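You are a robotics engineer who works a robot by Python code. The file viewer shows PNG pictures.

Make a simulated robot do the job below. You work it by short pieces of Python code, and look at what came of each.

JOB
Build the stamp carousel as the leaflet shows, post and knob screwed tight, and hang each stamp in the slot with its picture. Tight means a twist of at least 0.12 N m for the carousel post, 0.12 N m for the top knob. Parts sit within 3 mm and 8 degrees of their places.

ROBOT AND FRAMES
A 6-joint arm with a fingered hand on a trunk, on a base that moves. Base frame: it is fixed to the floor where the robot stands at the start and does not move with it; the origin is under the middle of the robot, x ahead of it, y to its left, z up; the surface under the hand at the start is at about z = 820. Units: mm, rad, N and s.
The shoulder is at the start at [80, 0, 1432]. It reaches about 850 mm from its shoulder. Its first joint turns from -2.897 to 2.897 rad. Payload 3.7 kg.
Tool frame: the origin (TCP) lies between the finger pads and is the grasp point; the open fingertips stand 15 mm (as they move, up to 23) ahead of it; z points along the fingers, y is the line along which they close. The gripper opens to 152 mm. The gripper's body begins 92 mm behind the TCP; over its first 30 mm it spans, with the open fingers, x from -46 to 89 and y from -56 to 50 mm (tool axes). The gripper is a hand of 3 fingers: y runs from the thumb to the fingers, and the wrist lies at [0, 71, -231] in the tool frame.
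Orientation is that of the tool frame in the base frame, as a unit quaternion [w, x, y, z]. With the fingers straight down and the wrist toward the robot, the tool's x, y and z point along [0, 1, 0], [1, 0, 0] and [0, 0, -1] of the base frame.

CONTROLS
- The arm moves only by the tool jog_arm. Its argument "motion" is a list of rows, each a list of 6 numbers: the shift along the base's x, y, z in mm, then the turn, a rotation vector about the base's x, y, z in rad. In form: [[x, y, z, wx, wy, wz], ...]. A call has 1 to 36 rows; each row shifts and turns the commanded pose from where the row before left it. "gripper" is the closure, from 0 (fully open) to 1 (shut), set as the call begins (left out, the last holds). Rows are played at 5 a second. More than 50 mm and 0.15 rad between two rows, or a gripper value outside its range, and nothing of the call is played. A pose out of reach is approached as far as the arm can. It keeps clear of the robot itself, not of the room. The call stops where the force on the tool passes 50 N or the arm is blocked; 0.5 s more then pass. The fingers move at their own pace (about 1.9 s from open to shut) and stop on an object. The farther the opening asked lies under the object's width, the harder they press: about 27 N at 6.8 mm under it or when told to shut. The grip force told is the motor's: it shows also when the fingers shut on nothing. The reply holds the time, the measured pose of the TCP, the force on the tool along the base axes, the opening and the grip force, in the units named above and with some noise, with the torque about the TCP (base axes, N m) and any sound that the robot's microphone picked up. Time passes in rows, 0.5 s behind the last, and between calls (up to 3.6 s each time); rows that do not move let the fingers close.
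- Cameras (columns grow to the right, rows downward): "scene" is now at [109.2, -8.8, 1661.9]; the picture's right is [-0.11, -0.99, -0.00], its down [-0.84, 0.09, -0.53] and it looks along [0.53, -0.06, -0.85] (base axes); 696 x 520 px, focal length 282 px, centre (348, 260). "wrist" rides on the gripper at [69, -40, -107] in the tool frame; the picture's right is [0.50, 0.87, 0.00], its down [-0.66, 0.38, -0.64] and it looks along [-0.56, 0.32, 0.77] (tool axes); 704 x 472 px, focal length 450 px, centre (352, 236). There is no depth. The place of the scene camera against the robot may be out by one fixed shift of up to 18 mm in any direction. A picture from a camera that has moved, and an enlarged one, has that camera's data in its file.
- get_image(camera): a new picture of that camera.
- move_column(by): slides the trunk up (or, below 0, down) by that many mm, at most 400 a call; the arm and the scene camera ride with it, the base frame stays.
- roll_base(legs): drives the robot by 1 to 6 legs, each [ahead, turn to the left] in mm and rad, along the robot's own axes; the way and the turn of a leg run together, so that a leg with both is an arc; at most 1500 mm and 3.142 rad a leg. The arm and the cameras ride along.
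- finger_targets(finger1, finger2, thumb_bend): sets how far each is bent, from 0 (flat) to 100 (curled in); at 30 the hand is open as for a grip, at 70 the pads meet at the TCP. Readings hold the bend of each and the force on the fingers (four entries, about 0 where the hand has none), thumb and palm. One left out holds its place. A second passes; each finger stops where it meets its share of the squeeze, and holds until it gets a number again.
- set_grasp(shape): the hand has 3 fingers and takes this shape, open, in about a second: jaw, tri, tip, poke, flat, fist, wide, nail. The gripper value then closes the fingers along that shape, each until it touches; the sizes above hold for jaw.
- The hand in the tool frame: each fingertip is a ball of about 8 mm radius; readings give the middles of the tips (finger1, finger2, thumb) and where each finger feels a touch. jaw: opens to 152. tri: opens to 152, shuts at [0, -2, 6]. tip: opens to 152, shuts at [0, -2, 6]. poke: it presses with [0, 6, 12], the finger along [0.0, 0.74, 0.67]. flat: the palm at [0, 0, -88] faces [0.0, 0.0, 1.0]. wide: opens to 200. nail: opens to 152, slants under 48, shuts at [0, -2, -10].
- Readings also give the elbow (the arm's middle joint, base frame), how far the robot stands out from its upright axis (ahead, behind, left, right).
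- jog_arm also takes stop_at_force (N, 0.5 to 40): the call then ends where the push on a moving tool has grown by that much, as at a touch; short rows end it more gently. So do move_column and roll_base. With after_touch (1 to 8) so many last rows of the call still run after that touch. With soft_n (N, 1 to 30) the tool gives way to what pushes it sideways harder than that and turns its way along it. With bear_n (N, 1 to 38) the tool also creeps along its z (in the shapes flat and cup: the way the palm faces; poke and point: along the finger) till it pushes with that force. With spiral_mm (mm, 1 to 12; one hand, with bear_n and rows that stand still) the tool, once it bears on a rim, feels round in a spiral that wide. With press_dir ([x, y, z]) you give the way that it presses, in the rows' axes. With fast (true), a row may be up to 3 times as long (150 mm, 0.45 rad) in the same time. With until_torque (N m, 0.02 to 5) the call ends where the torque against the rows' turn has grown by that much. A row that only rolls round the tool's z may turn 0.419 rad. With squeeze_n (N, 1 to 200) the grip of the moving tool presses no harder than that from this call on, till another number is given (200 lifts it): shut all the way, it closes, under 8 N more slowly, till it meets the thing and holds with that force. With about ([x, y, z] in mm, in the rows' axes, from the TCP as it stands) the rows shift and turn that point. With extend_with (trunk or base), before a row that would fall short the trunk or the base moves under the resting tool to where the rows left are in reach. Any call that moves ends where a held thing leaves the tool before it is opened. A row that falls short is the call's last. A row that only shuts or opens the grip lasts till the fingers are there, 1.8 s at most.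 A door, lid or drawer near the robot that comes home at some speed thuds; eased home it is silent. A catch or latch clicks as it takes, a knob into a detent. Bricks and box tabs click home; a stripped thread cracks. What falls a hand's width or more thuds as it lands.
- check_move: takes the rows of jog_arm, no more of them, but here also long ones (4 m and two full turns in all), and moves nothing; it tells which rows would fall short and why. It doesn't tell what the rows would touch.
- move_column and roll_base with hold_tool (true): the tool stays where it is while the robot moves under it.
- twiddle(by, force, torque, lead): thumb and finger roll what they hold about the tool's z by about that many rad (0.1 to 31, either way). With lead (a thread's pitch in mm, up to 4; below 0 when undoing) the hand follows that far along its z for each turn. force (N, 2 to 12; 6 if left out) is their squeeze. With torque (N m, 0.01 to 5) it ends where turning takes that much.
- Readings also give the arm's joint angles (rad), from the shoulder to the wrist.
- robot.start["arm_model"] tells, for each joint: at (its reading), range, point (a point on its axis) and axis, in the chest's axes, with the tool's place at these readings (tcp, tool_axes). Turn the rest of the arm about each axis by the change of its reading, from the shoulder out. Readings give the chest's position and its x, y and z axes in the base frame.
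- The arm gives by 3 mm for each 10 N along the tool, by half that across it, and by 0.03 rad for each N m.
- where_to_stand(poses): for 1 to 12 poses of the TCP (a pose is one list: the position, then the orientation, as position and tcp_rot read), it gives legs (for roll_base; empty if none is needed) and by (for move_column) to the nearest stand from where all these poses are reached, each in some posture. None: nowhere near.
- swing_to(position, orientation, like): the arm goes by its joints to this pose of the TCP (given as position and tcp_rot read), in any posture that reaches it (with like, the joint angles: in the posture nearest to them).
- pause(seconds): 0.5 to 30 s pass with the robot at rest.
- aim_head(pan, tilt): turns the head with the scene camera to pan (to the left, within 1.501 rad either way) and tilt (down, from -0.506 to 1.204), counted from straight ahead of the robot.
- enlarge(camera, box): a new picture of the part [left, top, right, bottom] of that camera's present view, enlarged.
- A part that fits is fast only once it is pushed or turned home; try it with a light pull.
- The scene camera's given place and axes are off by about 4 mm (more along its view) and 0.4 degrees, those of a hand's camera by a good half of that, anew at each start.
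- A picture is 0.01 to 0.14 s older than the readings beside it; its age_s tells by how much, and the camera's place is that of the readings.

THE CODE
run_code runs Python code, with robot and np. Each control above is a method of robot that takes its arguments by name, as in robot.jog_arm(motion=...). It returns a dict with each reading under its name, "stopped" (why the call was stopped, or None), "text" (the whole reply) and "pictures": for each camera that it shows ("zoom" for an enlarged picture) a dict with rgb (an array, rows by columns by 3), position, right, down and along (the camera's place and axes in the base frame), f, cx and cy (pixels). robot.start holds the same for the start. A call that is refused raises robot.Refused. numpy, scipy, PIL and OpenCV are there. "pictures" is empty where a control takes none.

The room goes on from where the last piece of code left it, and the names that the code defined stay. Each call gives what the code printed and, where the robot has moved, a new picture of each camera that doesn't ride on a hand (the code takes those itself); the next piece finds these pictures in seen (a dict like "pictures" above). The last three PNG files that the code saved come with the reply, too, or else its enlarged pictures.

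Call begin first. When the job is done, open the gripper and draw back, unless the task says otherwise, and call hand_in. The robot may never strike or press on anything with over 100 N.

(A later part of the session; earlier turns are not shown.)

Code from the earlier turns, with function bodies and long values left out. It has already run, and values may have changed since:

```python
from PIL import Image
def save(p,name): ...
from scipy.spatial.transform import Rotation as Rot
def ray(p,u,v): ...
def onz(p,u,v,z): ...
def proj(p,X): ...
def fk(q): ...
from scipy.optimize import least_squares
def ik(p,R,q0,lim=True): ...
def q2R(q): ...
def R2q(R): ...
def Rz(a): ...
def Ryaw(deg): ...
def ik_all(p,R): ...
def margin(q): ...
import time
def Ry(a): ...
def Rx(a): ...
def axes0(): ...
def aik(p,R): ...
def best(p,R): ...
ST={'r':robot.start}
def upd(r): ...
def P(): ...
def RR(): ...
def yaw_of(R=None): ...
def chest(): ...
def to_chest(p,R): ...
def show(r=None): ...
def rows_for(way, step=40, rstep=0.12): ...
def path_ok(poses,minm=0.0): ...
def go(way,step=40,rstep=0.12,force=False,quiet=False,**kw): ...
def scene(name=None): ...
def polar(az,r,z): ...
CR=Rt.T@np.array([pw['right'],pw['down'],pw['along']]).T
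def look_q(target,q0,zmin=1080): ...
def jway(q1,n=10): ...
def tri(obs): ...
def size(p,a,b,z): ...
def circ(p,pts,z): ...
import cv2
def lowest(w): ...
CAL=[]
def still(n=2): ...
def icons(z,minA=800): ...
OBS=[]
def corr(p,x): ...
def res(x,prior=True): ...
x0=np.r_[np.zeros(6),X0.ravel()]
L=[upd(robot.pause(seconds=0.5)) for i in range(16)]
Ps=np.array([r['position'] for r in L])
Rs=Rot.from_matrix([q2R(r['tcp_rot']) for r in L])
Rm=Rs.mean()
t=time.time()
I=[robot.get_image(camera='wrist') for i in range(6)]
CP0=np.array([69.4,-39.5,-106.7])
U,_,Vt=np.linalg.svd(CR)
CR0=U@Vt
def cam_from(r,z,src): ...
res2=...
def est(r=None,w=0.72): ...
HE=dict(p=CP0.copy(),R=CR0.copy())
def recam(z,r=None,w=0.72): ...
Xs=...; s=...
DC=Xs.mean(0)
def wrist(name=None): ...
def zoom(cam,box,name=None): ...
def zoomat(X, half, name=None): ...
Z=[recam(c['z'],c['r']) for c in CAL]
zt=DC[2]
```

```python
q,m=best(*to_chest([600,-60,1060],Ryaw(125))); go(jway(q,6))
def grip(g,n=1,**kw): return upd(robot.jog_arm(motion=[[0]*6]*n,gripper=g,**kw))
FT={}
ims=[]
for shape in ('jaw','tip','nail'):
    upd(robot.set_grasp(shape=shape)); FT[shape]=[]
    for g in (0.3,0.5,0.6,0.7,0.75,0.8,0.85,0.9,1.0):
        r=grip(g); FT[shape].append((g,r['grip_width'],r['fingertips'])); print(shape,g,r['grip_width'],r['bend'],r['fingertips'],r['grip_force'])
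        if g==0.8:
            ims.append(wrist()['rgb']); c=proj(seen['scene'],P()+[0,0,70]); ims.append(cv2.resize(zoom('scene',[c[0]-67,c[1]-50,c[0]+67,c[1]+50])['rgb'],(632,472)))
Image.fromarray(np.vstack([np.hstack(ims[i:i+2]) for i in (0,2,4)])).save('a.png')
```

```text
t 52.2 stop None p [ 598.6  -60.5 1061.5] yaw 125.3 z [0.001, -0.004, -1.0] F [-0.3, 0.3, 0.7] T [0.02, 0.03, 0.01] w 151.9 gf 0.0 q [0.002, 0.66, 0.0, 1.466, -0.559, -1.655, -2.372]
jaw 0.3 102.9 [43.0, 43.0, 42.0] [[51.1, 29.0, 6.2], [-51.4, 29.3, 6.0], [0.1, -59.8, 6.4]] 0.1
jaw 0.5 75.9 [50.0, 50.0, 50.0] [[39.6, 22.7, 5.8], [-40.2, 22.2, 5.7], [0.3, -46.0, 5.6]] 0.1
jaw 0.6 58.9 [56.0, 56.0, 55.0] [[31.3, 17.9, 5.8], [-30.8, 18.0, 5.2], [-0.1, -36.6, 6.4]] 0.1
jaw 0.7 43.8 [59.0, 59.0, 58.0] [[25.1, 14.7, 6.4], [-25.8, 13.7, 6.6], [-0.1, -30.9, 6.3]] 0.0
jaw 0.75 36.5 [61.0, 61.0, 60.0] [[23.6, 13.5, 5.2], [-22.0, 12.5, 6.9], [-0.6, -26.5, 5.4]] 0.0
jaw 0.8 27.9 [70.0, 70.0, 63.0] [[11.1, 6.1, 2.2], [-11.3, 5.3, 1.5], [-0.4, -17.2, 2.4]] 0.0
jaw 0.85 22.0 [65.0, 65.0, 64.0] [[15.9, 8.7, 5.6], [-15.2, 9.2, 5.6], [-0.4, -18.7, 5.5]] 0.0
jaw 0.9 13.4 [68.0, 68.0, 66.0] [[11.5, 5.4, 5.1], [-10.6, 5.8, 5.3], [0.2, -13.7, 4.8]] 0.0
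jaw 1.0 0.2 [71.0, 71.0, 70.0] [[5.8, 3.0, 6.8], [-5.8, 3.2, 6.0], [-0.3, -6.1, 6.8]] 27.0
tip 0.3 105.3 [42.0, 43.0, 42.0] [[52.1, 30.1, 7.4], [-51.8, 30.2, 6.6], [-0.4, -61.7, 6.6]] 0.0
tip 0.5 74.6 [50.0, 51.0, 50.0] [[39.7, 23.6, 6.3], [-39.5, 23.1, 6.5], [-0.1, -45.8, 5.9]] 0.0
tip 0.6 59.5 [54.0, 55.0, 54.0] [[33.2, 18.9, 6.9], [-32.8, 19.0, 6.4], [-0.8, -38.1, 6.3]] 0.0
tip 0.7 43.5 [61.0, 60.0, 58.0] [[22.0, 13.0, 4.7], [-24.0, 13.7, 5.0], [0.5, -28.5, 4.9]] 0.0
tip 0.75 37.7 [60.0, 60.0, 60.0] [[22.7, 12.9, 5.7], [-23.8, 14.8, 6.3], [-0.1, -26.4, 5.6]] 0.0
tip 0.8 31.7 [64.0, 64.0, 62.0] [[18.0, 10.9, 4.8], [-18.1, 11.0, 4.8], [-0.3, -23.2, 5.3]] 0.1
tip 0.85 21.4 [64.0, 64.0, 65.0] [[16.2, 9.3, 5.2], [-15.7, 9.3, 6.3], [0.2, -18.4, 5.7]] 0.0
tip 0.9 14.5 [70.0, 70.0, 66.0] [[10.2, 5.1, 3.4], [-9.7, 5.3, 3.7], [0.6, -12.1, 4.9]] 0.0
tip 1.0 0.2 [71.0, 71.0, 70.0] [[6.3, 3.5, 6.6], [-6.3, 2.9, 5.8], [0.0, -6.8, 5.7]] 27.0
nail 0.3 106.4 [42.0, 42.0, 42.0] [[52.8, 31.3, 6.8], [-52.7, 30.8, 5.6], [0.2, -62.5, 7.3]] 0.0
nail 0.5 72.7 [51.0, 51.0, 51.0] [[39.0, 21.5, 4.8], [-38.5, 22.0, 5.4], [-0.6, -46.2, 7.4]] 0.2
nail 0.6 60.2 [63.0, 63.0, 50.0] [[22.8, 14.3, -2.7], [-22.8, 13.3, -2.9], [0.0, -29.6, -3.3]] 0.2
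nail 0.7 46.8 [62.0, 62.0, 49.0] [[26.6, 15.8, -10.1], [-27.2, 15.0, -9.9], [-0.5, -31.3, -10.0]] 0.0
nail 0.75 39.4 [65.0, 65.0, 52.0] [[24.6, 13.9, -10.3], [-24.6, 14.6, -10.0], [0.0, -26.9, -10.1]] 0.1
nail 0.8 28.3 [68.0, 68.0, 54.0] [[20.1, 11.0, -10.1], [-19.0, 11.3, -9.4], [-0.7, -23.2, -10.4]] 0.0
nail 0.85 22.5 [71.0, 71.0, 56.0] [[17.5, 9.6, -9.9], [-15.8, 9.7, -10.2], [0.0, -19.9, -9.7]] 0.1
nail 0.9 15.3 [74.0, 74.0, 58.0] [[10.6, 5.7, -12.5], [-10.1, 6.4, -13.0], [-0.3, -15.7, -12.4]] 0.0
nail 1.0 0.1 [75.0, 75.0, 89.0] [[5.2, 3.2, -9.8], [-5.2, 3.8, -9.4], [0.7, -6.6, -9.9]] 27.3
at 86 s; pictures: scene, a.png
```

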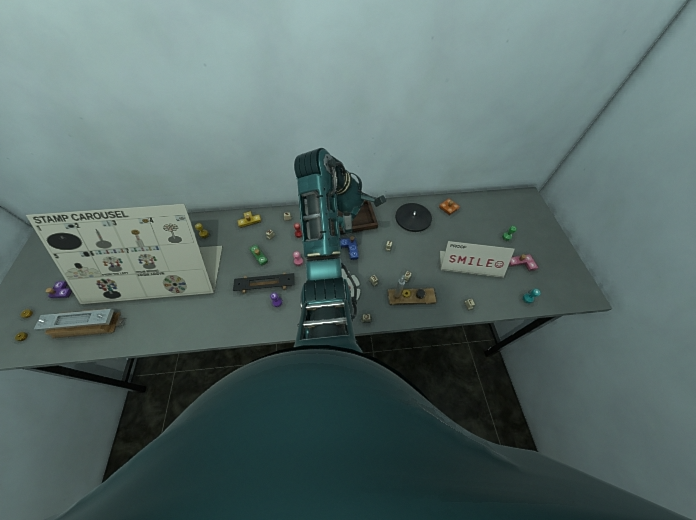

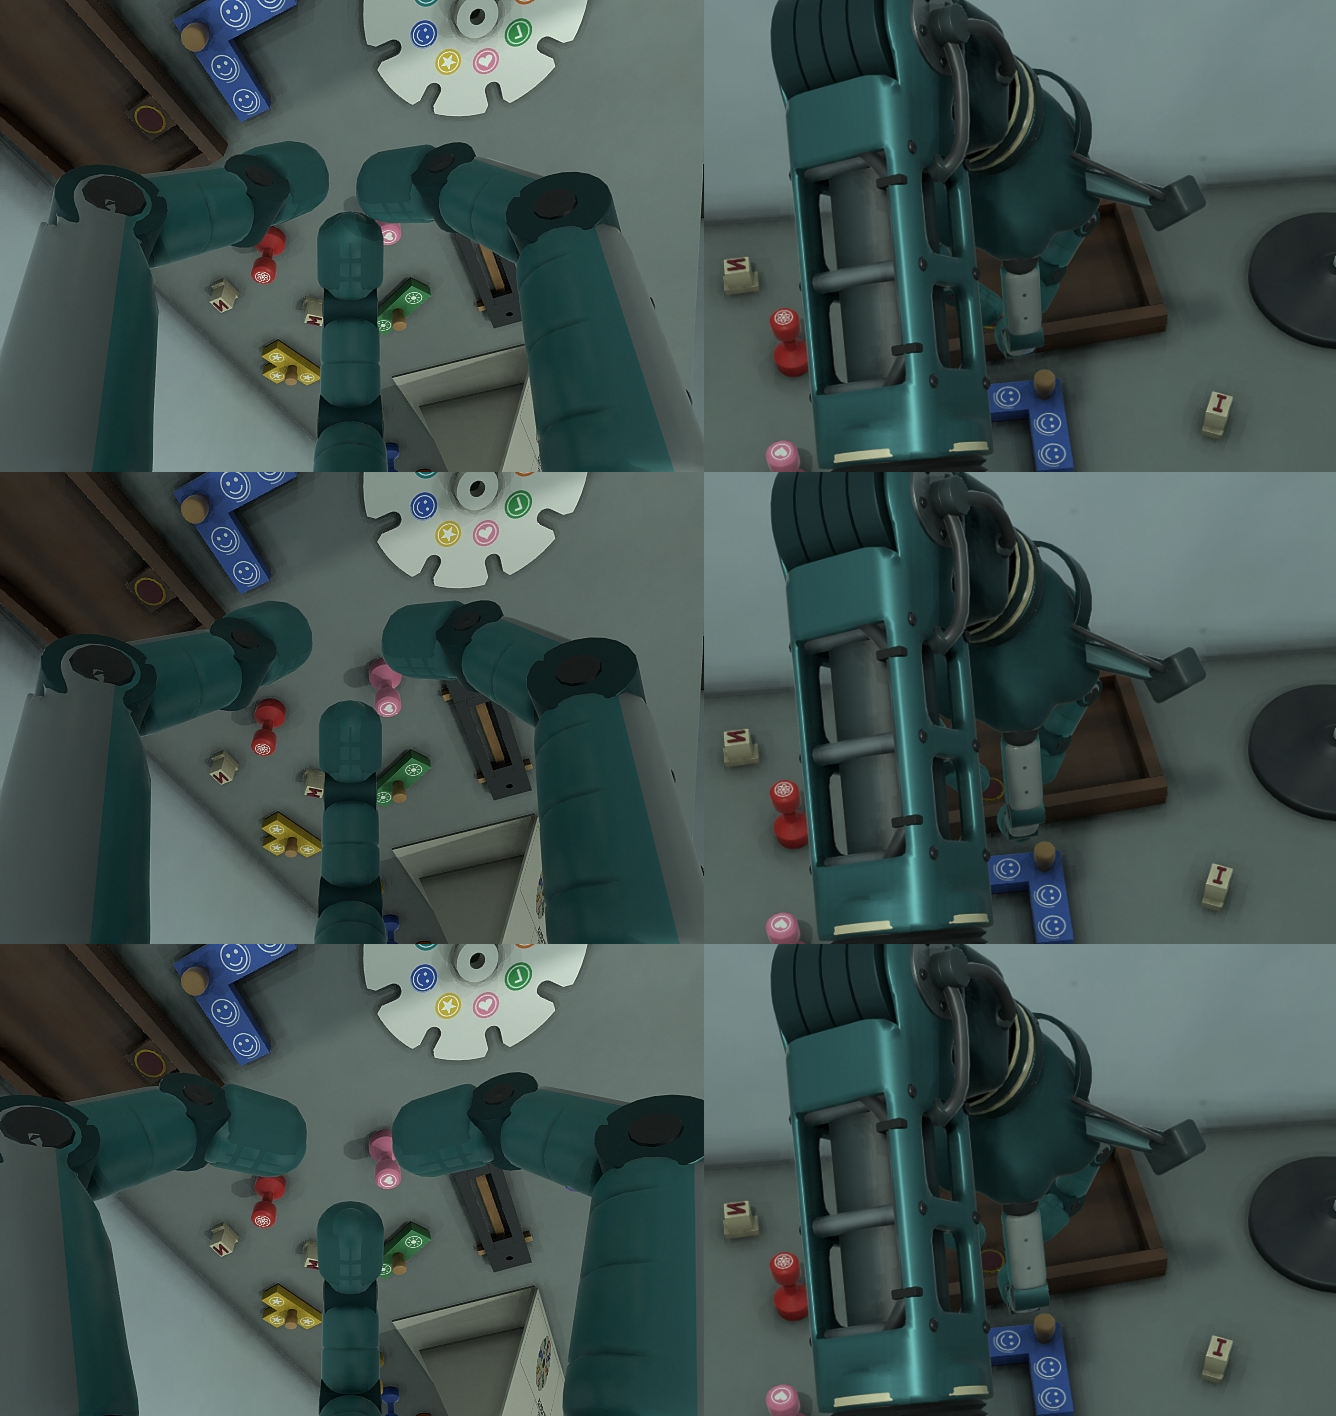

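```python
camT=dict(position=HE['p'],right=HE['R'][:,0],down=HE['R'][:,1],along=HE['R'][:,2],f=450.3,cx=352,cy=236)
def onx(u,v,x):
    o,d=ray(camT,u,v); return o+d*(x-o[0])/d[0]
print('tip: DIP',onx(240,165,9),'PIP',onx(103,211,10))
print('nail: DIP',onx(197,1094-944,9),'PIP',onx(38,1126-944,10))
print('open: DIP',onx(20,68,9),'PIP',onx(3,182,10))
print('tips proj',[proj(camT,t).round() for t in FT['tip'][5][2]])
upd(robot.set_grasp(shape='tip')); r=grip(0.83,8); print(r['fingertips'],r['grip_width'])
p=wrist(); im=p['rgb'].copy()
for t in r['fingertips']:
    c=proj(camT,t); rad=450*8/((np.array(t)-HE['p'])@HE['R'][:,2]); cv2.circle(im,(int(c[0]),int(c[1])),int(rad),(255,255,0),1)
Image.fromarray(im).resize((1056,708)).save('a.png')
```

```text
tip: DIP [  9.    -34.833 -14.345] PIP [ 10.    -53.563 -46.291]
nail: DIP [  9.    -44.909 -16.104] PIP [ 10.    -64.164 -45.403]
open: DIP [  9.    -81.965 -15.565] PIP [ 10.    -67.841 -48.204]
tips proj [array([411., 175.]), array([350., 254.]), array([279., 171.])]
[[17.5, 10.5, 6.2], [-18.6, 10.6, 5.9], [0.5, -22.3, 6.2]] 26.2
at 91 s; pictures: scene, a.png
```

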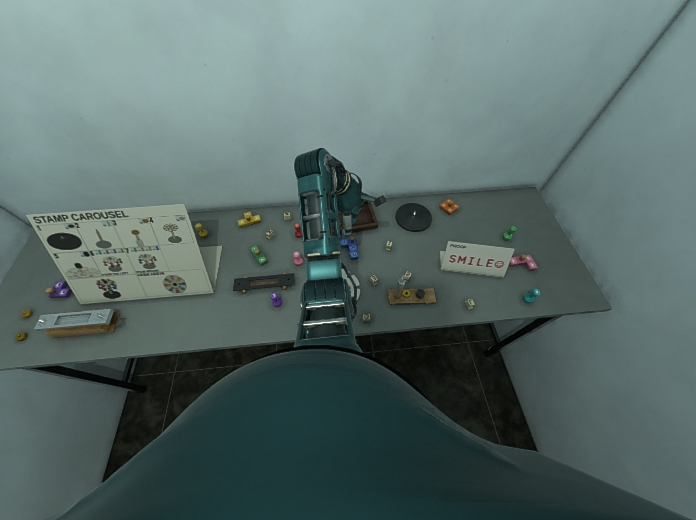

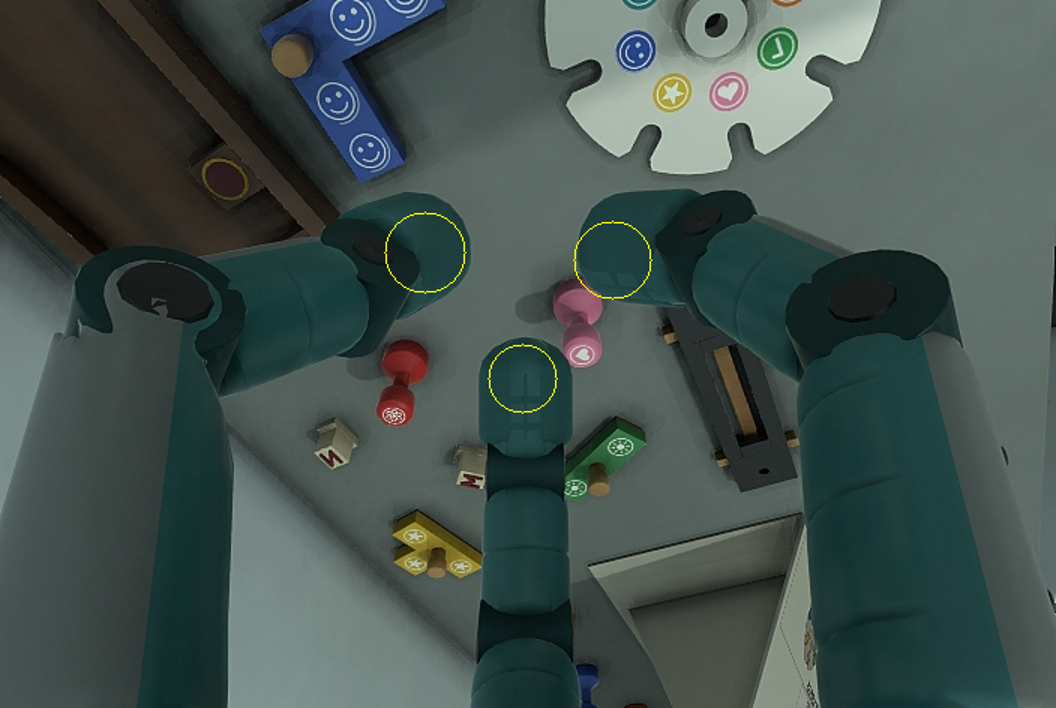

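```python
def P(): return est()[0]
def RR(): return est()[1]
def to_chest(p,R):
    r=ST['r']; bx,by,h=r['robot x, y, heading']; C=Rz(h-0.002); c=np.array([bx,by,r['chest position'][2]])
    return C.T@(np.array(p,float)-c), C.T@R
def chest():
    r=ST['r']; bx,by,h=r['robot x, y, heading']; return np.array([bx,by,r['chest position'][2]]),Rz(h-0.002)
def show(r=None):
    r=r or ST['r']; p,R=est(r)
    print('t',r['time_s'],'stop',r['stopped'],'p',p.round(2),'yaw %.1f'%yaw_of(R),'z',R[:2,2].round(3),'F',r.get('mean force',r['force']),'T',r['torque'],'w',r['grip_width'],'gf',r['grip_force'],'q',np.round(r['joint angles'],2).tolist(),('SOUND '+str([l for l in r['text'].split('\n') if 'sound' in l or 'heard' in l])) if ('sound' in r['text'] or 'heard' in r['text']) else '')
def jog(rows,**kw):
    return upd(robot.jog_arm(motion=[[float(x) for x in (list(r)+[0]*6)[:6]] for r in rows],**kw))
p0_=P()
for d in ([1,0,0],[1,0,0],[-1,0,0],[-1,0,0],[0,.5,0],[0,.5,0],[0,-.5,0],[0,-.5,0],[0,0,-1],[0,0,-1],[0,0,1],[0,0,1],[0,0,0],[0,0,-30],[0,0,30],[30,0,0],[-30,0,0]):
    r=jog([d]); a=P()-p0_; upd(robot.pause(seconds=0.5)); print(d,a.round(2),(P()-p0_).round(2),RR()[:2,2].round(4))
```

```text
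[1, 0, 0] [ 1.26  0.04 -0.28] [1.46 0.01 0.18] [ 0.003 -0.006]
[1, 0, 0] [1.46 0.01 0.18] [1.46 0.04 0.15] [ 0.003 -0.006]
[-1, 0, 0] [0.34 0.31 0.28] [0.31 0.31 0.22] [ 0.002 -0.006]
[-1, 0, 0] [-0.44 -0.15  1.03] [-0.47 -0.15  1.  ] [ 0.003 -0.007]
[0, 0.5, 0] [-0.53  0.59  0.6 ] [-0.82  0.66  0.55] [ 0.002 -0.007]
[0, 0.5, 0] [-0.82  0.66  0.55] [-0.82  0.66  0.53] [ 0.002 -0.007]
[0, -0.5, 0] [0.31 0.09 0.83] [0.   0.64 0.5 ] [ 0.003 -0.007]
[0, -0.5, 0] [-0.03  0.64  0.47] [-0.03  0.64  0.47] [ 0.003 -0.007]
[0, 0, -1] [-0.03  0.64  0.47] [0.   0.64 0.47] [ 0.003 -0.007]
[0, 0, -1] [ 0.02 -0.63 -0.67] [ 0.02 -0.63 -0.7 ] [ 0.002 -0.007]
[0, 0, 1] [ 0.06 -0.26 -0.7 ] [ 0.02 -0.63 -0.67] [ 0.002 -0.007]
[0, 0, 1] [ 0.05 -0.2   0.52] [ 0.05 -0.2   0.55] [ 0.003 -0.007]
[0, 0, 0] [ 0.05 -0.2   0.52] [ 0.05 -0.2   0.52] [ 0.003 -0.007]
[0, 0, -30] [ -0.32   1.   -28.73] [  0.01   1.02 -29.01] [ 0.002 -0.007]
[0, 0, 30] [ 0.46 -0.19  0.9 ] [ 0.11 -0.19  0.08] [ 0.001 -0.007]
[30, 0, 0] [30.23  0.75  0.83] [30.26  0.72  0.74] [ 0.001 -0.007]
[-30, 0, 0] [-1.11  0.74 -1.05] [-0.94  0.78 -1.36] [ 0.002 -0.007]
at 107 s; pictures: scene
```

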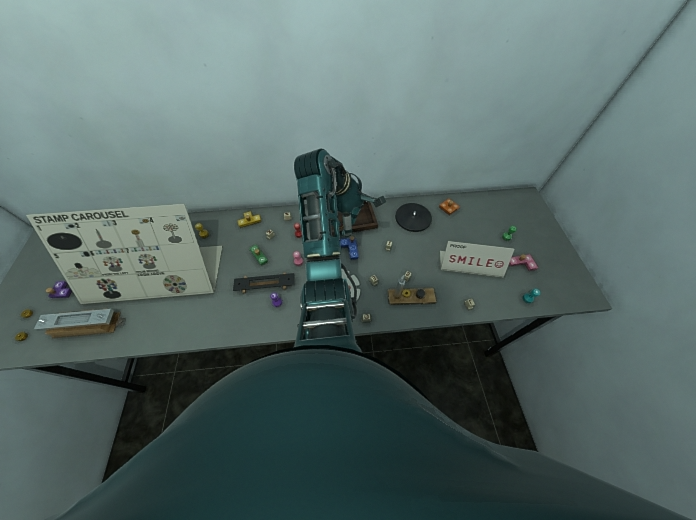

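```python
def fine(p,R,tol=0.6,n=4,**kw):
    for i in range(n):
        e=np.array(p)-P(); rv=Rot.from_matrix(R@RR().T).as_rotvec()
        if np.linalg.norm(e)<tol and np.linalg.norm(rv)<0.006: break
        k=0.8
        r=jog([np.r_[e*k,rv*k],[0]*6],**kw)
        if r['stopped']: show(); break
    return np.array(p)-P()
def roll(legs,**kw):
    r=upd(robot.roll_base(legs=[[float(a),float(b)] for a,b in legs],**kw)); print('base',r['robot x, y, heading'],r['stopped'],r['stands out']); return r
grip(0.6)
go((np.array([530,0,1030]),Ryaw(135)))
roll([[0,-0.49]]); show()
roll([[320,0]]); show()
pw=wrist('a.png')
```

```text
t 109.5 stop None p [ 530.95   -1.74 1031.65] yaw 134.7 z [-0.004 -0.001] F [-0.1, 0.7, -0.7] T [-0.04, -0.01, 0.02] w 60.8 gf 0.1 q [-0.12, 0.43, 0.0, 1.78, -0.54, -1.71, -2.44] 
base [1.3, 0.1, -0.492] None [593.0, 268.0, 304.0, 304.0]
t 111.4 stop None p [ 468.16 -252.13 1030.79] yaw 106.5 z [-0.004  0.003] F [0.7, -0.5, -0.2] T [0.02, 0.03, 0.02] w 60.8 gf 0.1 q [-0.12, 0.43, 0.0, 1.78, -0.54, -1.71, -2.44] 
base [279.5, -146.3, -0.476] None [593.0, 268.0, 304.0, 304.0]
t 114.1 stop None p [ 749.88 -392.57 1030.36] yaw 107.2 z [-0.004  0.002] F [1.0, -0.5, -0.5] T [-0.03, -0.01, 0.01] w 60.8 gf 0.0 q [-0.12, 0.43, 0.0, 1.78, -0.54, -1.71, -2.44]
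at 114 s; pictures: scene, a.png
```

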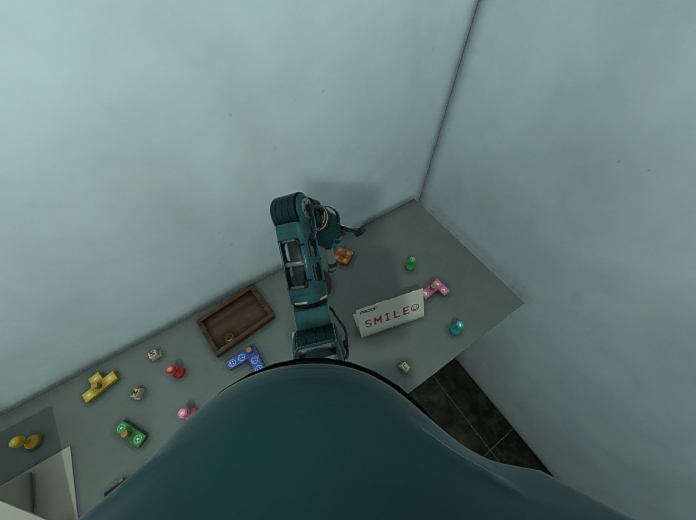

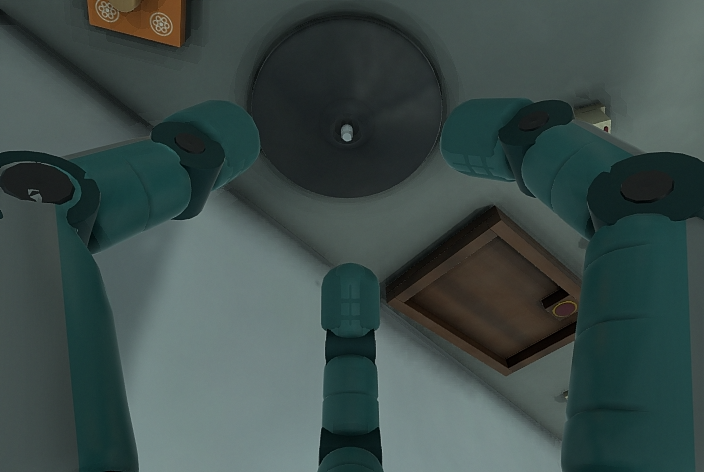

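```python
B=[pw]; BZ=[zoomat([803,-345,840],30)]
for pos,yaw in (([790,-350,925],107),([795,-355,915],135),([785,-345,920],65)):
    go((np.array(pos,float),Ryaw(yaw))); upd(robot.pause(seconds=0.5))
    B.append(wrist()); BZ.append(zoomat([803,-345,840],22))
Image.fromarray(np.vstack([np.hstack([BZ[0]['rgb'],BZ[1]['rgb']]),np.hstack([BZ[2]['rgb'],BZ[3]['rgb']])])).save('a.png')
Image.fromarray(np.vstack([np.hstack([B[0]['rgb'],B[1]['rgb']]),np.hstack([B[2]['rgb'],B[3]['rgb']])])).save('b.png')
```

```text
t 115.4 stop None p [ 788.67 -350.88  923.18] yaw 107.2 z [-0.007  0.002] F [0.1, -0.6, 0.9] T [0.01, 0.03, 0.05] w 60.8 gf 0.0 q [-0.24, 0.41, 0.0, 1.38, -0.59, -1.42, -2.13] 
t 117.2 stop None p [ 795.39 -353.73  916.09] yaw 134.7 z [ 0.003 -0.004] F [0.3, -0.4, -0.4] T [0.0, 0.01, -0.01] w 60.8 gf 0.1 q [-0.18, 0.35, 0.0, 1.45, -0.34, -1.18, -2.62] 
t 120.4 stop None p [ 783.97 -346.06  919.59] yaw 65.2 z [0.001 0.006] F [0.5, 0.4, -0.1] T [0.0, 0.0, 0.0] w 60.8 gf 0.0 q [-0.27, 0.56, 0.0, 1.11, -0.69, -1.79, -1.46]
at 121 s; pictures: scene, a.png, b.png
```

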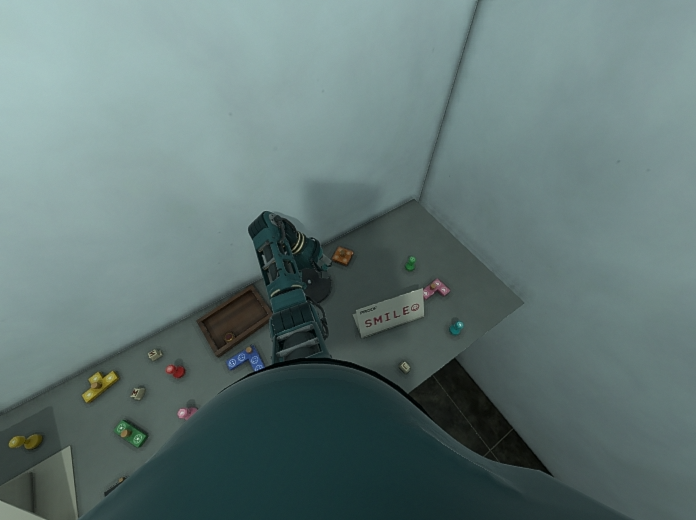

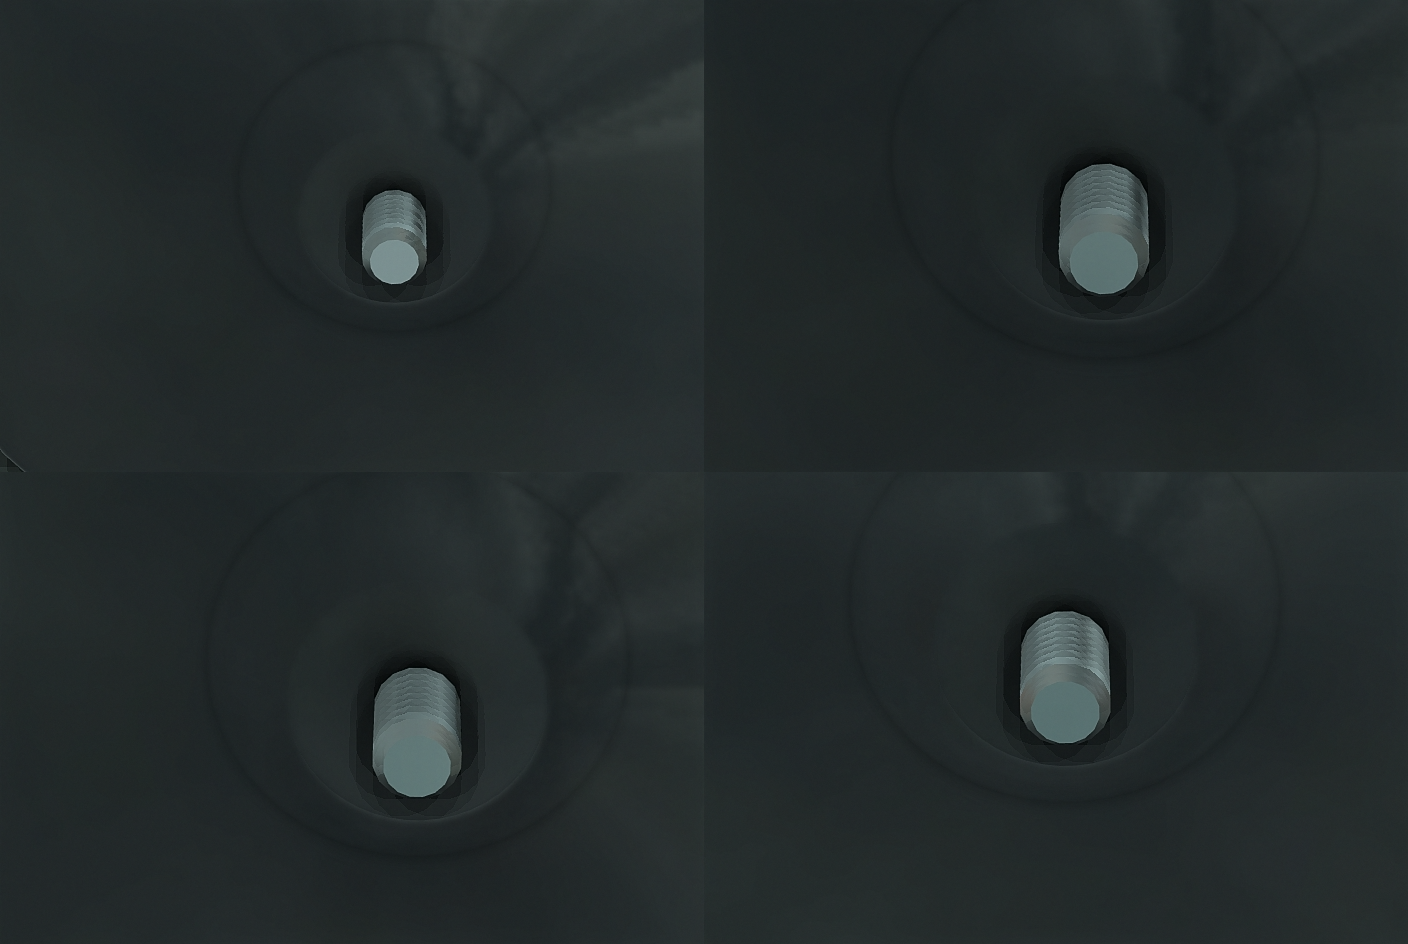

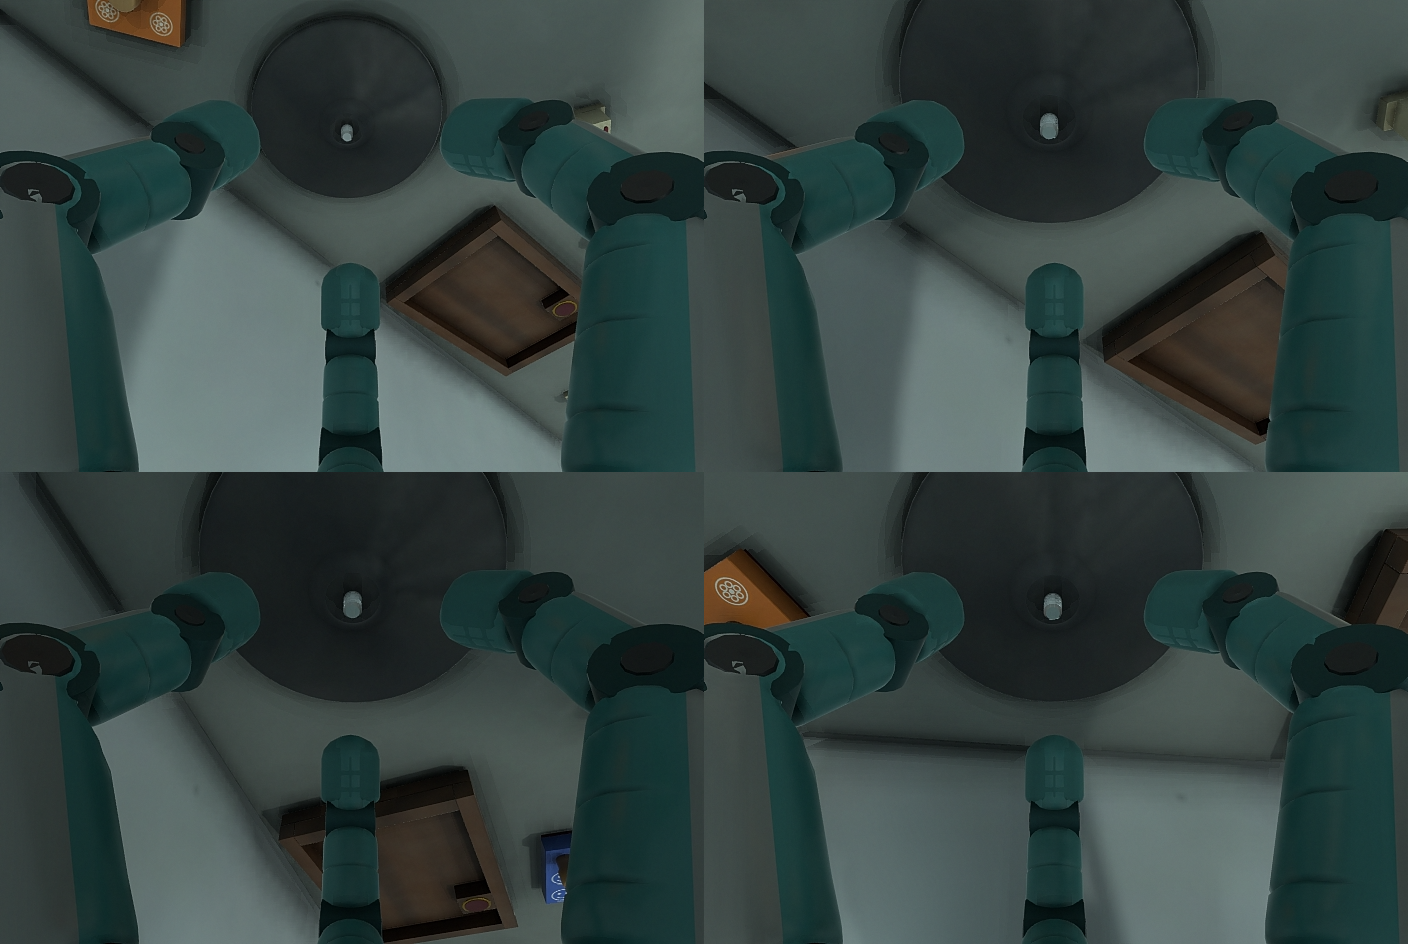

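```python
STUD,e=tri([(BZ[0],394,261.5),(BZ[1],1104-704,263),(BZ[2],417,766-472),(BZ[3],1065-704,712-472)]); print(STUD,e)
print('top d',size(BZ[2],(383,294),(451,294),STUD[2]),'d',size(BZ[2],(373,283),(461,283),STUD[2]-1))
for z in (832,834,836,838,840): print(z,np.linalg.norm(onz(BZ[2],417,196,z)[:2]-STUD[:2]),np.linalg.norm(onz(BZ[2],417,348,z)[:2]-STUD[:2]))
print('edge',onz(B[3],200,266,820),onz(B[3],500,284,820),onz(B[2],250,320,820),onz(B[0],100,100,820))
for z in (826,828,830): print(z,circ(B[0],[(250,110),(443,110),(346,197),(346,20),(290,182),(410,178)],z))
go((np.array([740,-400,1020]),Ryaw(100)))
go((np.array([640,-560,1020]),Ryaw(30)))
G1=wrist('a.png')
```

```text
[ 796.638 -344.573  853.436] [0.6, 0.33, 0.2, 0.47]
top d 6.005457023236083 d 7.788786502696915
832 0.9916618327558938 17.447928603449036
834 0.2502146488895845 16.325315051688758
836 0.9754958142163845 15.202709919476927
838 1.9105882156155674 14.08011522068121
840 2.8563741191946015 12.95753366704408
edge [ 910.177 -430.142  820.   ] [ 910.59  -234.243  820.   ] [ 908.19  -211.061  820.   ] [ 920.739 -476.502  820.   ]
826 (array([ 797.472, -343.108]), np.float64(70.8399681140662), np.float64(1.8665834417672045))
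828 (array([ 796.81 , -343.805]), np.float64(70.38645358748332), np.float64(1.8546336522872764))
830 (array([ 796.148, -344.503]), np.float64(69.93293906089504), np.float64(1.8426838628011524))
t 122.5 stop None p [ 738.64 -399.47 1019.61] yaw 100.2 z [0.001 0.001] F [0.0, -0.1, -0.9] T [-0.03, -0.03, -0.01] w 60.8 gf 0.1 q [-0.11, 0.41, 0.0, 1.76, -0.59, -1.72, -2.35] 
Traceback (most recent call last):
  File "code29", line 8, in <module>
    go((np.array([640,-560,1020]),Ryaw(30)))
    ~~^^^^^^^^^^^^^^^^^^^^^^^^^^^^^^^^^^^^^^
  File "code7", line 45, in go
    if not ok and not force: raise Exception('path '+str(info))
                             ^^^^^^^^^^^^^^^^^^^^^^^^^^^^^^^^^^
Exception: path ('limit', 9, array([ 648.967, -545.406, 1019.965]), array([ 0.256,  0.617,  0.   ,  1.383, -0.775, -2.022, -1.714]))
at 122 s; pictures: scene
```

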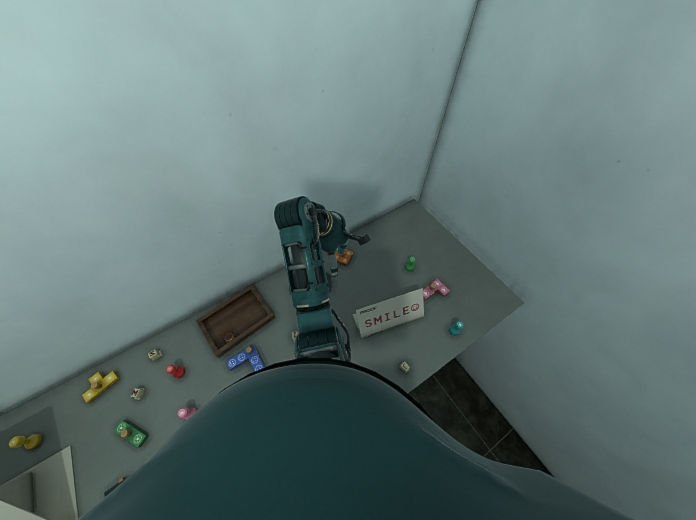

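```python
roll([[-320,0]]); show()
K=[];KZ=[]
for pos,yaw in (([470,-290,1010],110),([490,-270,1005],140),([455,-260,1005],78)):
    go((np.array(pos,float),Ryaw(yaw))); upd(robot.pause(seconds=0.5))
    K.append(wrist()); KZ.append((zoomat([472,-214,950],25),zoomat([474,-262,835],45)))
Image.fromarray(np.vstack([np.hstack([a['rgb'],b['rgb']]) for a,b in KZ])).save('a.png')
Image.fromarray(np.vstack([k['rgb'] for k in K])).save('b.png')
```

```text
base [-8.5, 5.0, -0.482] None [582.0, 268.0, 304.0, 304.0]
t 124.8 stop None p [ 451.08 -250.3  1020.64] yaw 99.9 z [ 0.005 -0.001] F [-0.2, -1.5, -0.6] T [0.0, 0.04, -0.03] w 60.8 gf 0.1 q [-0.11, 0.41, 0.0, 1.76, -0.59, -1.72, -2.34] 
t 125.6 stop None p [ 469.99 -289.7  1009.85] yaw 110.1 z [-0.003  0.003] F [0.4, -0.1, 0.1] T [-0.03, -0.04, -0.01] w 60.8 gf 0.0 q [-0.02, 0.46, 0.0, 1.62, -0.46, -1.54, -2.5] 
t 127.6 stop None p [ 490.52 -270.12 1005.47] yaw 140.3 z [ 0.    -0.006] F [0.0, -0.3, 0.0] T [-0.01, 0.02, 0.01] w 60.8 gf 0.0 q [-0.01, 0.43, 0.0, 1.66, -0.15, -1.4, -2.95] 
t 130.4 stop None p [ 454.08 -258.81 1005.63] yaw 77.9 z [0.009 0.001] F [-0.2, -0.2, -0.2] T [0.0, 0.02, -0.01] w 60.8 gf 0.0 q [-0.11, 0.48, 0.0, 1.58, -0.71, -1.84, -2.0]
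at 131 s; pictures: scene, a.png, b.png
```

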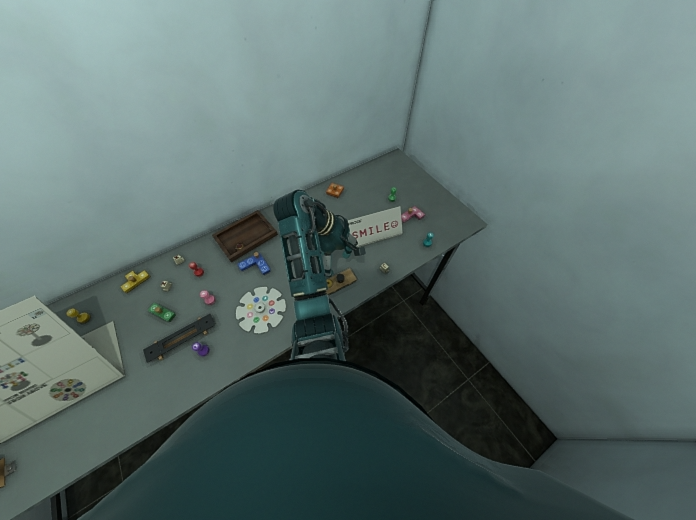

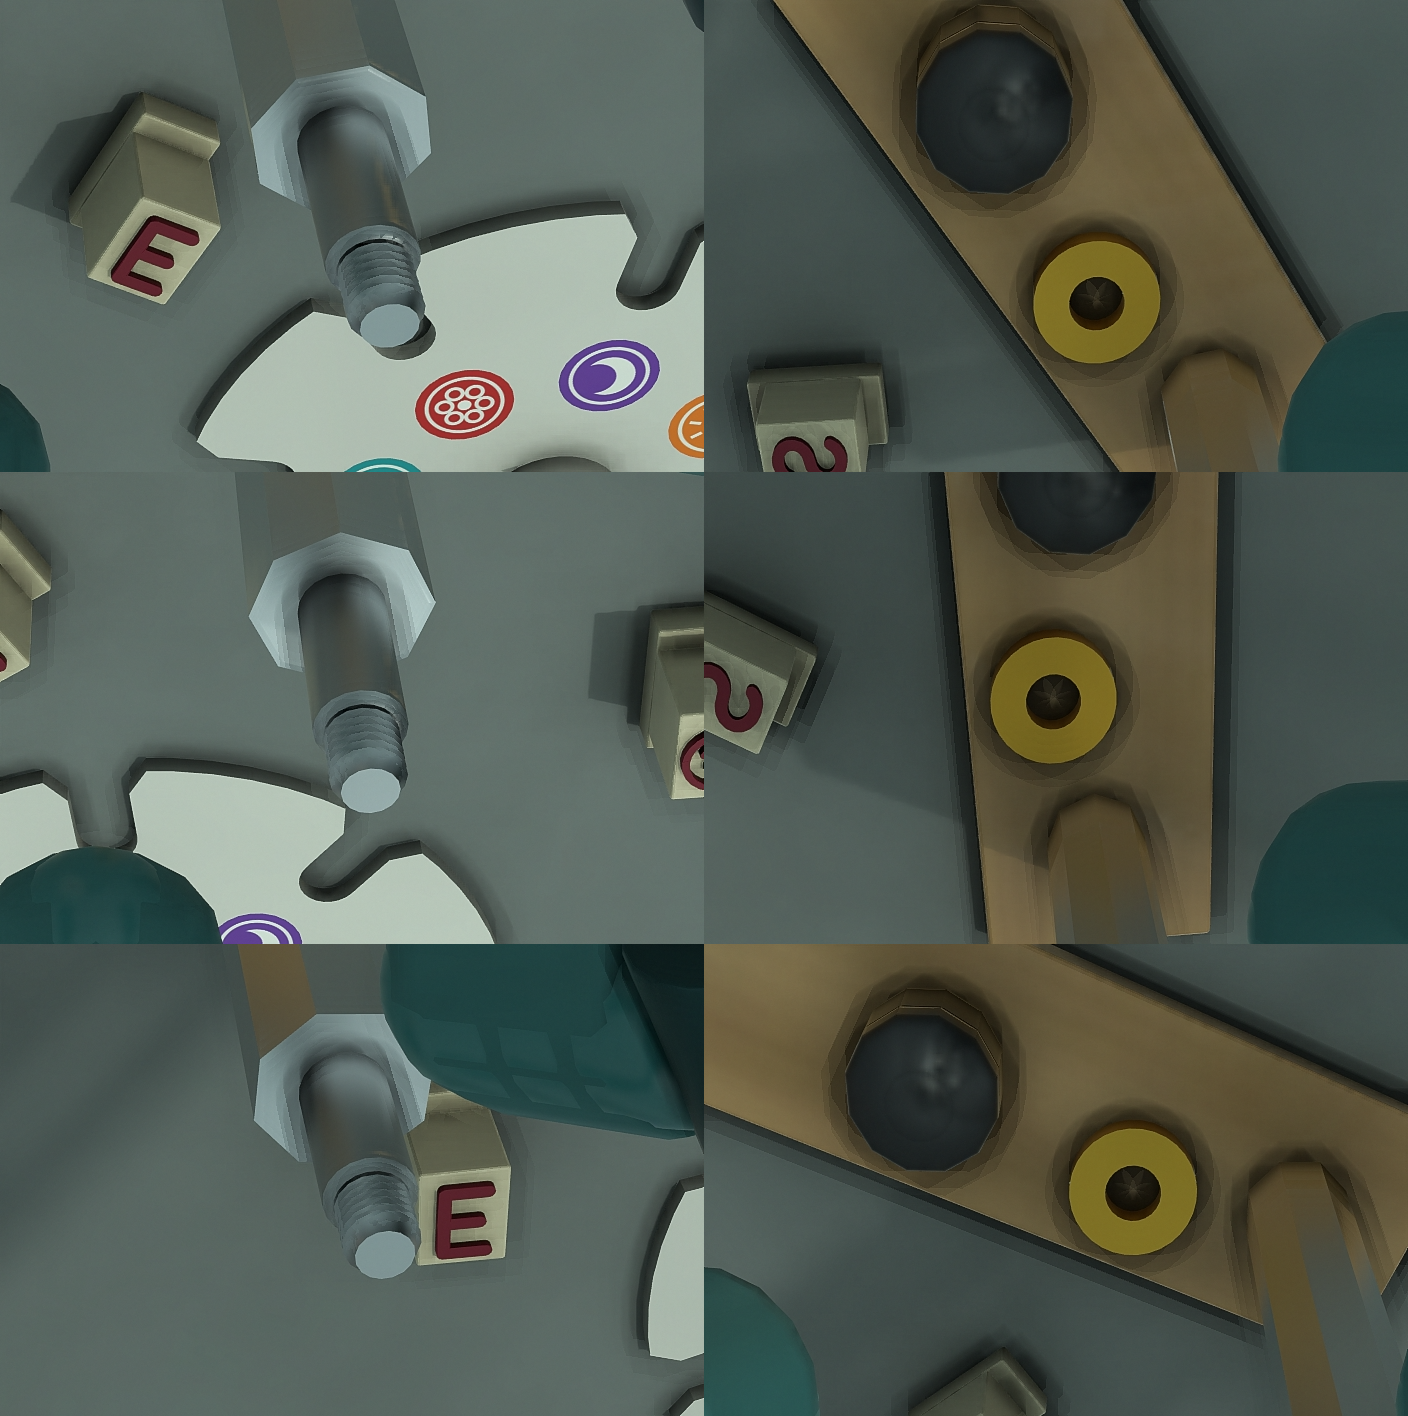

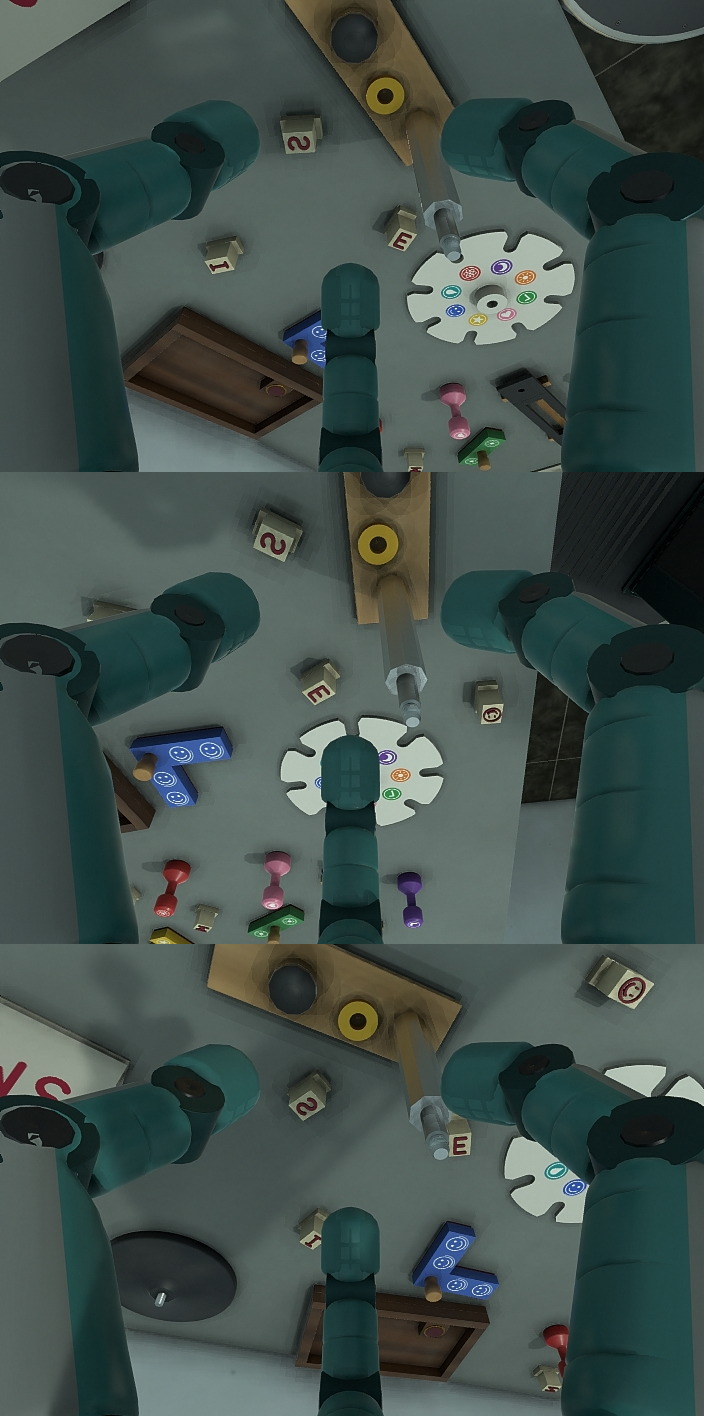

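```python
PTOP,e=tri([(KZ[0][0],390,325.5),(KZ[1][0],370.5,790.5-472),(KZ[2][0],385,1254.5-944)]); print('post top',PTOP,e)
WSH,e=tri([(KZ[0][1],1096.7-704,302.5),(KZ[1][1],1053.5-704,701-472),(KZ[2][1],1133-704,1192.5-944)]); print('washer',WSH,e)
KNB,e=tri([(KZ[0][1],994.5-704,112),(KZ[2][1],922.5-704,1092-944)]); print('knob',KNB,e, circ(KZ[0][1],[(917-704,103),(930-704,160),(1003-704,193),(1065-704,148),(1070-704,95),(975-704,30)],KNB[2]))
c1=tri([(KZ[0][0],371,66),(KZ[1][0],410,548-472),(KZ[2][0],315,1013-944)]); print(c1)
c1=tri([(KZ[0][0],371,66),(KZ[1][0],345,533-472),(KZ[2][0],383,1013-944)]); print(c1)
for z in (932,933,934,935):
    print(z,circ(KZ[1][0],[(249,616-472),(275,560-472),(345,533-472),(410,548-472),(436,602-472),(279,666-472)],z),circ(KZ[0][0],[(251,127),(295,80),(371,66),(426,97),(431,153),(259,182)],z))
for u,v in [(249,616-472),(275,560-472),(345,533-472),(410,548-472),(436,602-472)]:
    d=onz(KZ[1][0],u,v,933.5)-PTOP; print(np.degrees(np.arctan2(d[1],d[0]))%45)
print('board',tri([(K[0],409,165),(K[1],358,622-472)]),tri([(K[1],428,618-472),(K[2],462,1005-944)]))
print('disc hole',tri([(K[0],491.5,304)]+[(Z[9],348.3,227.3)]),onz(K[0],491.5,304,835.2))
```

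```text
post top [ 471.316 -212.724  962.968] [0.49, 0.56, 0.08]
washer [ 476.472 -245.831  831.385] [0.49, 0.64, 0.15]
knob [ 466.575 -289.017  843.768] [0.18, 0.18] (array([ 466.993, -288.725]), np.float64(13.763144810154946), np.float64(0.21121986509510648))
(array([ 463.147, -219.911,  932.401]), [0.68, 0.76, 0.08])
(array([ 469.41 , -205.84 ,  911.265]), [1.85, 2.9, 1.74])
932 (array([ 471.193, -213.393]), np.float64(10.591483736934999), np.float64(0.2114404989130083)) (array([ 471.512, -212.054]), np.float64(10.584121002953808), np.float64(0.059241378611323725))
933 (array([ 471.218, -214.145]), np.float64(10.5331533986246), np.float64(0.2102760354423605)) (array([ 471.215, -212.806]), np.float64(10.527148720245487), np.float64(0.05892249370572955))
934 (array([ 471.243, -214.896]), np.float64(10.474823060303034), np.float64(0.20911157198591646)) (array([ 470.919, -213.559]), np.float64(10.470176437551576), np.float64(0.05860360878246418))
935 (array([ 471.268, -215.648]), np.float64(10.416492721999449), np.float64(0.20794710850860554)) (array([ 470.622, -214.311]), np.float64(10.413204154843665), np.float64(0.05828472387429784))
30.631709548685468
34.23298450549804
39.06543122061096
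2.669646973238031
5.8007542675583466
board (array([ 498.515, -186.549,  818.424]), [1.24, 1.24]) (array([ 448.358, -186.206,  825.482]), [0.34, 0.34])
disc hole (array([521.82 , -22.449, 836.238]), [0.03, 0.03]) [522.238 -21.245 835.2  ]
at 131 s; pictures: none, as the robot has not moved
```

```python
def gw(w): return float(np.clip(1-w/152,0,1))
go((np.array([471.3,-212.7,1005]),Ryaw(109)))
r=grip(gw(36),8); print(r['fingertips'])
print(fine([471.3,-212.7,1000],Ryaw(109)))
go((np.array([471.3,-212.7,945]),Ryaw(109)),stop_at_force=4); print(fine([471.3,-212.7,945],Ryaw(109)))
wrist('a.png')
go((np.array([471.3,-212.7,897]),Ryaw(109)),stop_at_force=4); print(fine([471.3,-212.7,897],Ryaw(109),tol=0.5)); show()
pw=wrist('b.png'); print(ST['r']['finger forces'],proj(pw,PTOP))
```

```text
t 132.3 stop None p [ 472.41 -212.73 1005.38] yaw 108.9 z [-0.003 -0.006] F [0.2, -0.2, -0.4] T [0.0, 0.03, -0.02] w 60.8 gf 0.0 q [-0.2, 0.39, 0.0, 1.73, -0.56, -1.65, -2.37] 
[[22.9, 12.6, 5.6], [-22.8, 12.8, 6.5], [-0.2, -26.9, 5.6]]
[0.425 0.25  0.073]
t 139.7 stop None p [ 470.77 -213.71  945.55] yaw 109.1 z [-0.002 -0.004] F [0.1, 0.1, 0.2] T [0.03, 0.02, 0.02] w 35.9 gf 0.2 q [-0.2, 0.33, 0.0, 1.58, -0.56, -1.48, -2.26] 
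[-0.146 -0.477 -0.158]
t 144.4 stop None p [ 471.33 -213.93  894.69] yaw 109.3 z [-0.007 -0.002] F [0.3, -0.4, -0.1] T [-0.01, 0.0, 0.02] w 35.9 gf 0.0 q [-0.19, 0.32, 0.0, 1.41, -0.57, -1.32, -2.17] 
[-0.845  0.141 -0.862]
t 146.4 stop None p [ 472.15 -212.84  897.86] yaw 109.3 z [ 0.003 -0.006] F [-0.6, -0.3, -0.2] T [0.01, -0.01, 0.02] w 35.9 gf 0.1 q [-0.2, 0.31, 0.0, 1.43, -0.57, -1.33, -2.17] 
[0.1, 0.0, 0.1, 0.0, 0.0, 0.0] [347.9  418.59]
at 146 s; pictures: scene, a.png, b.png
```

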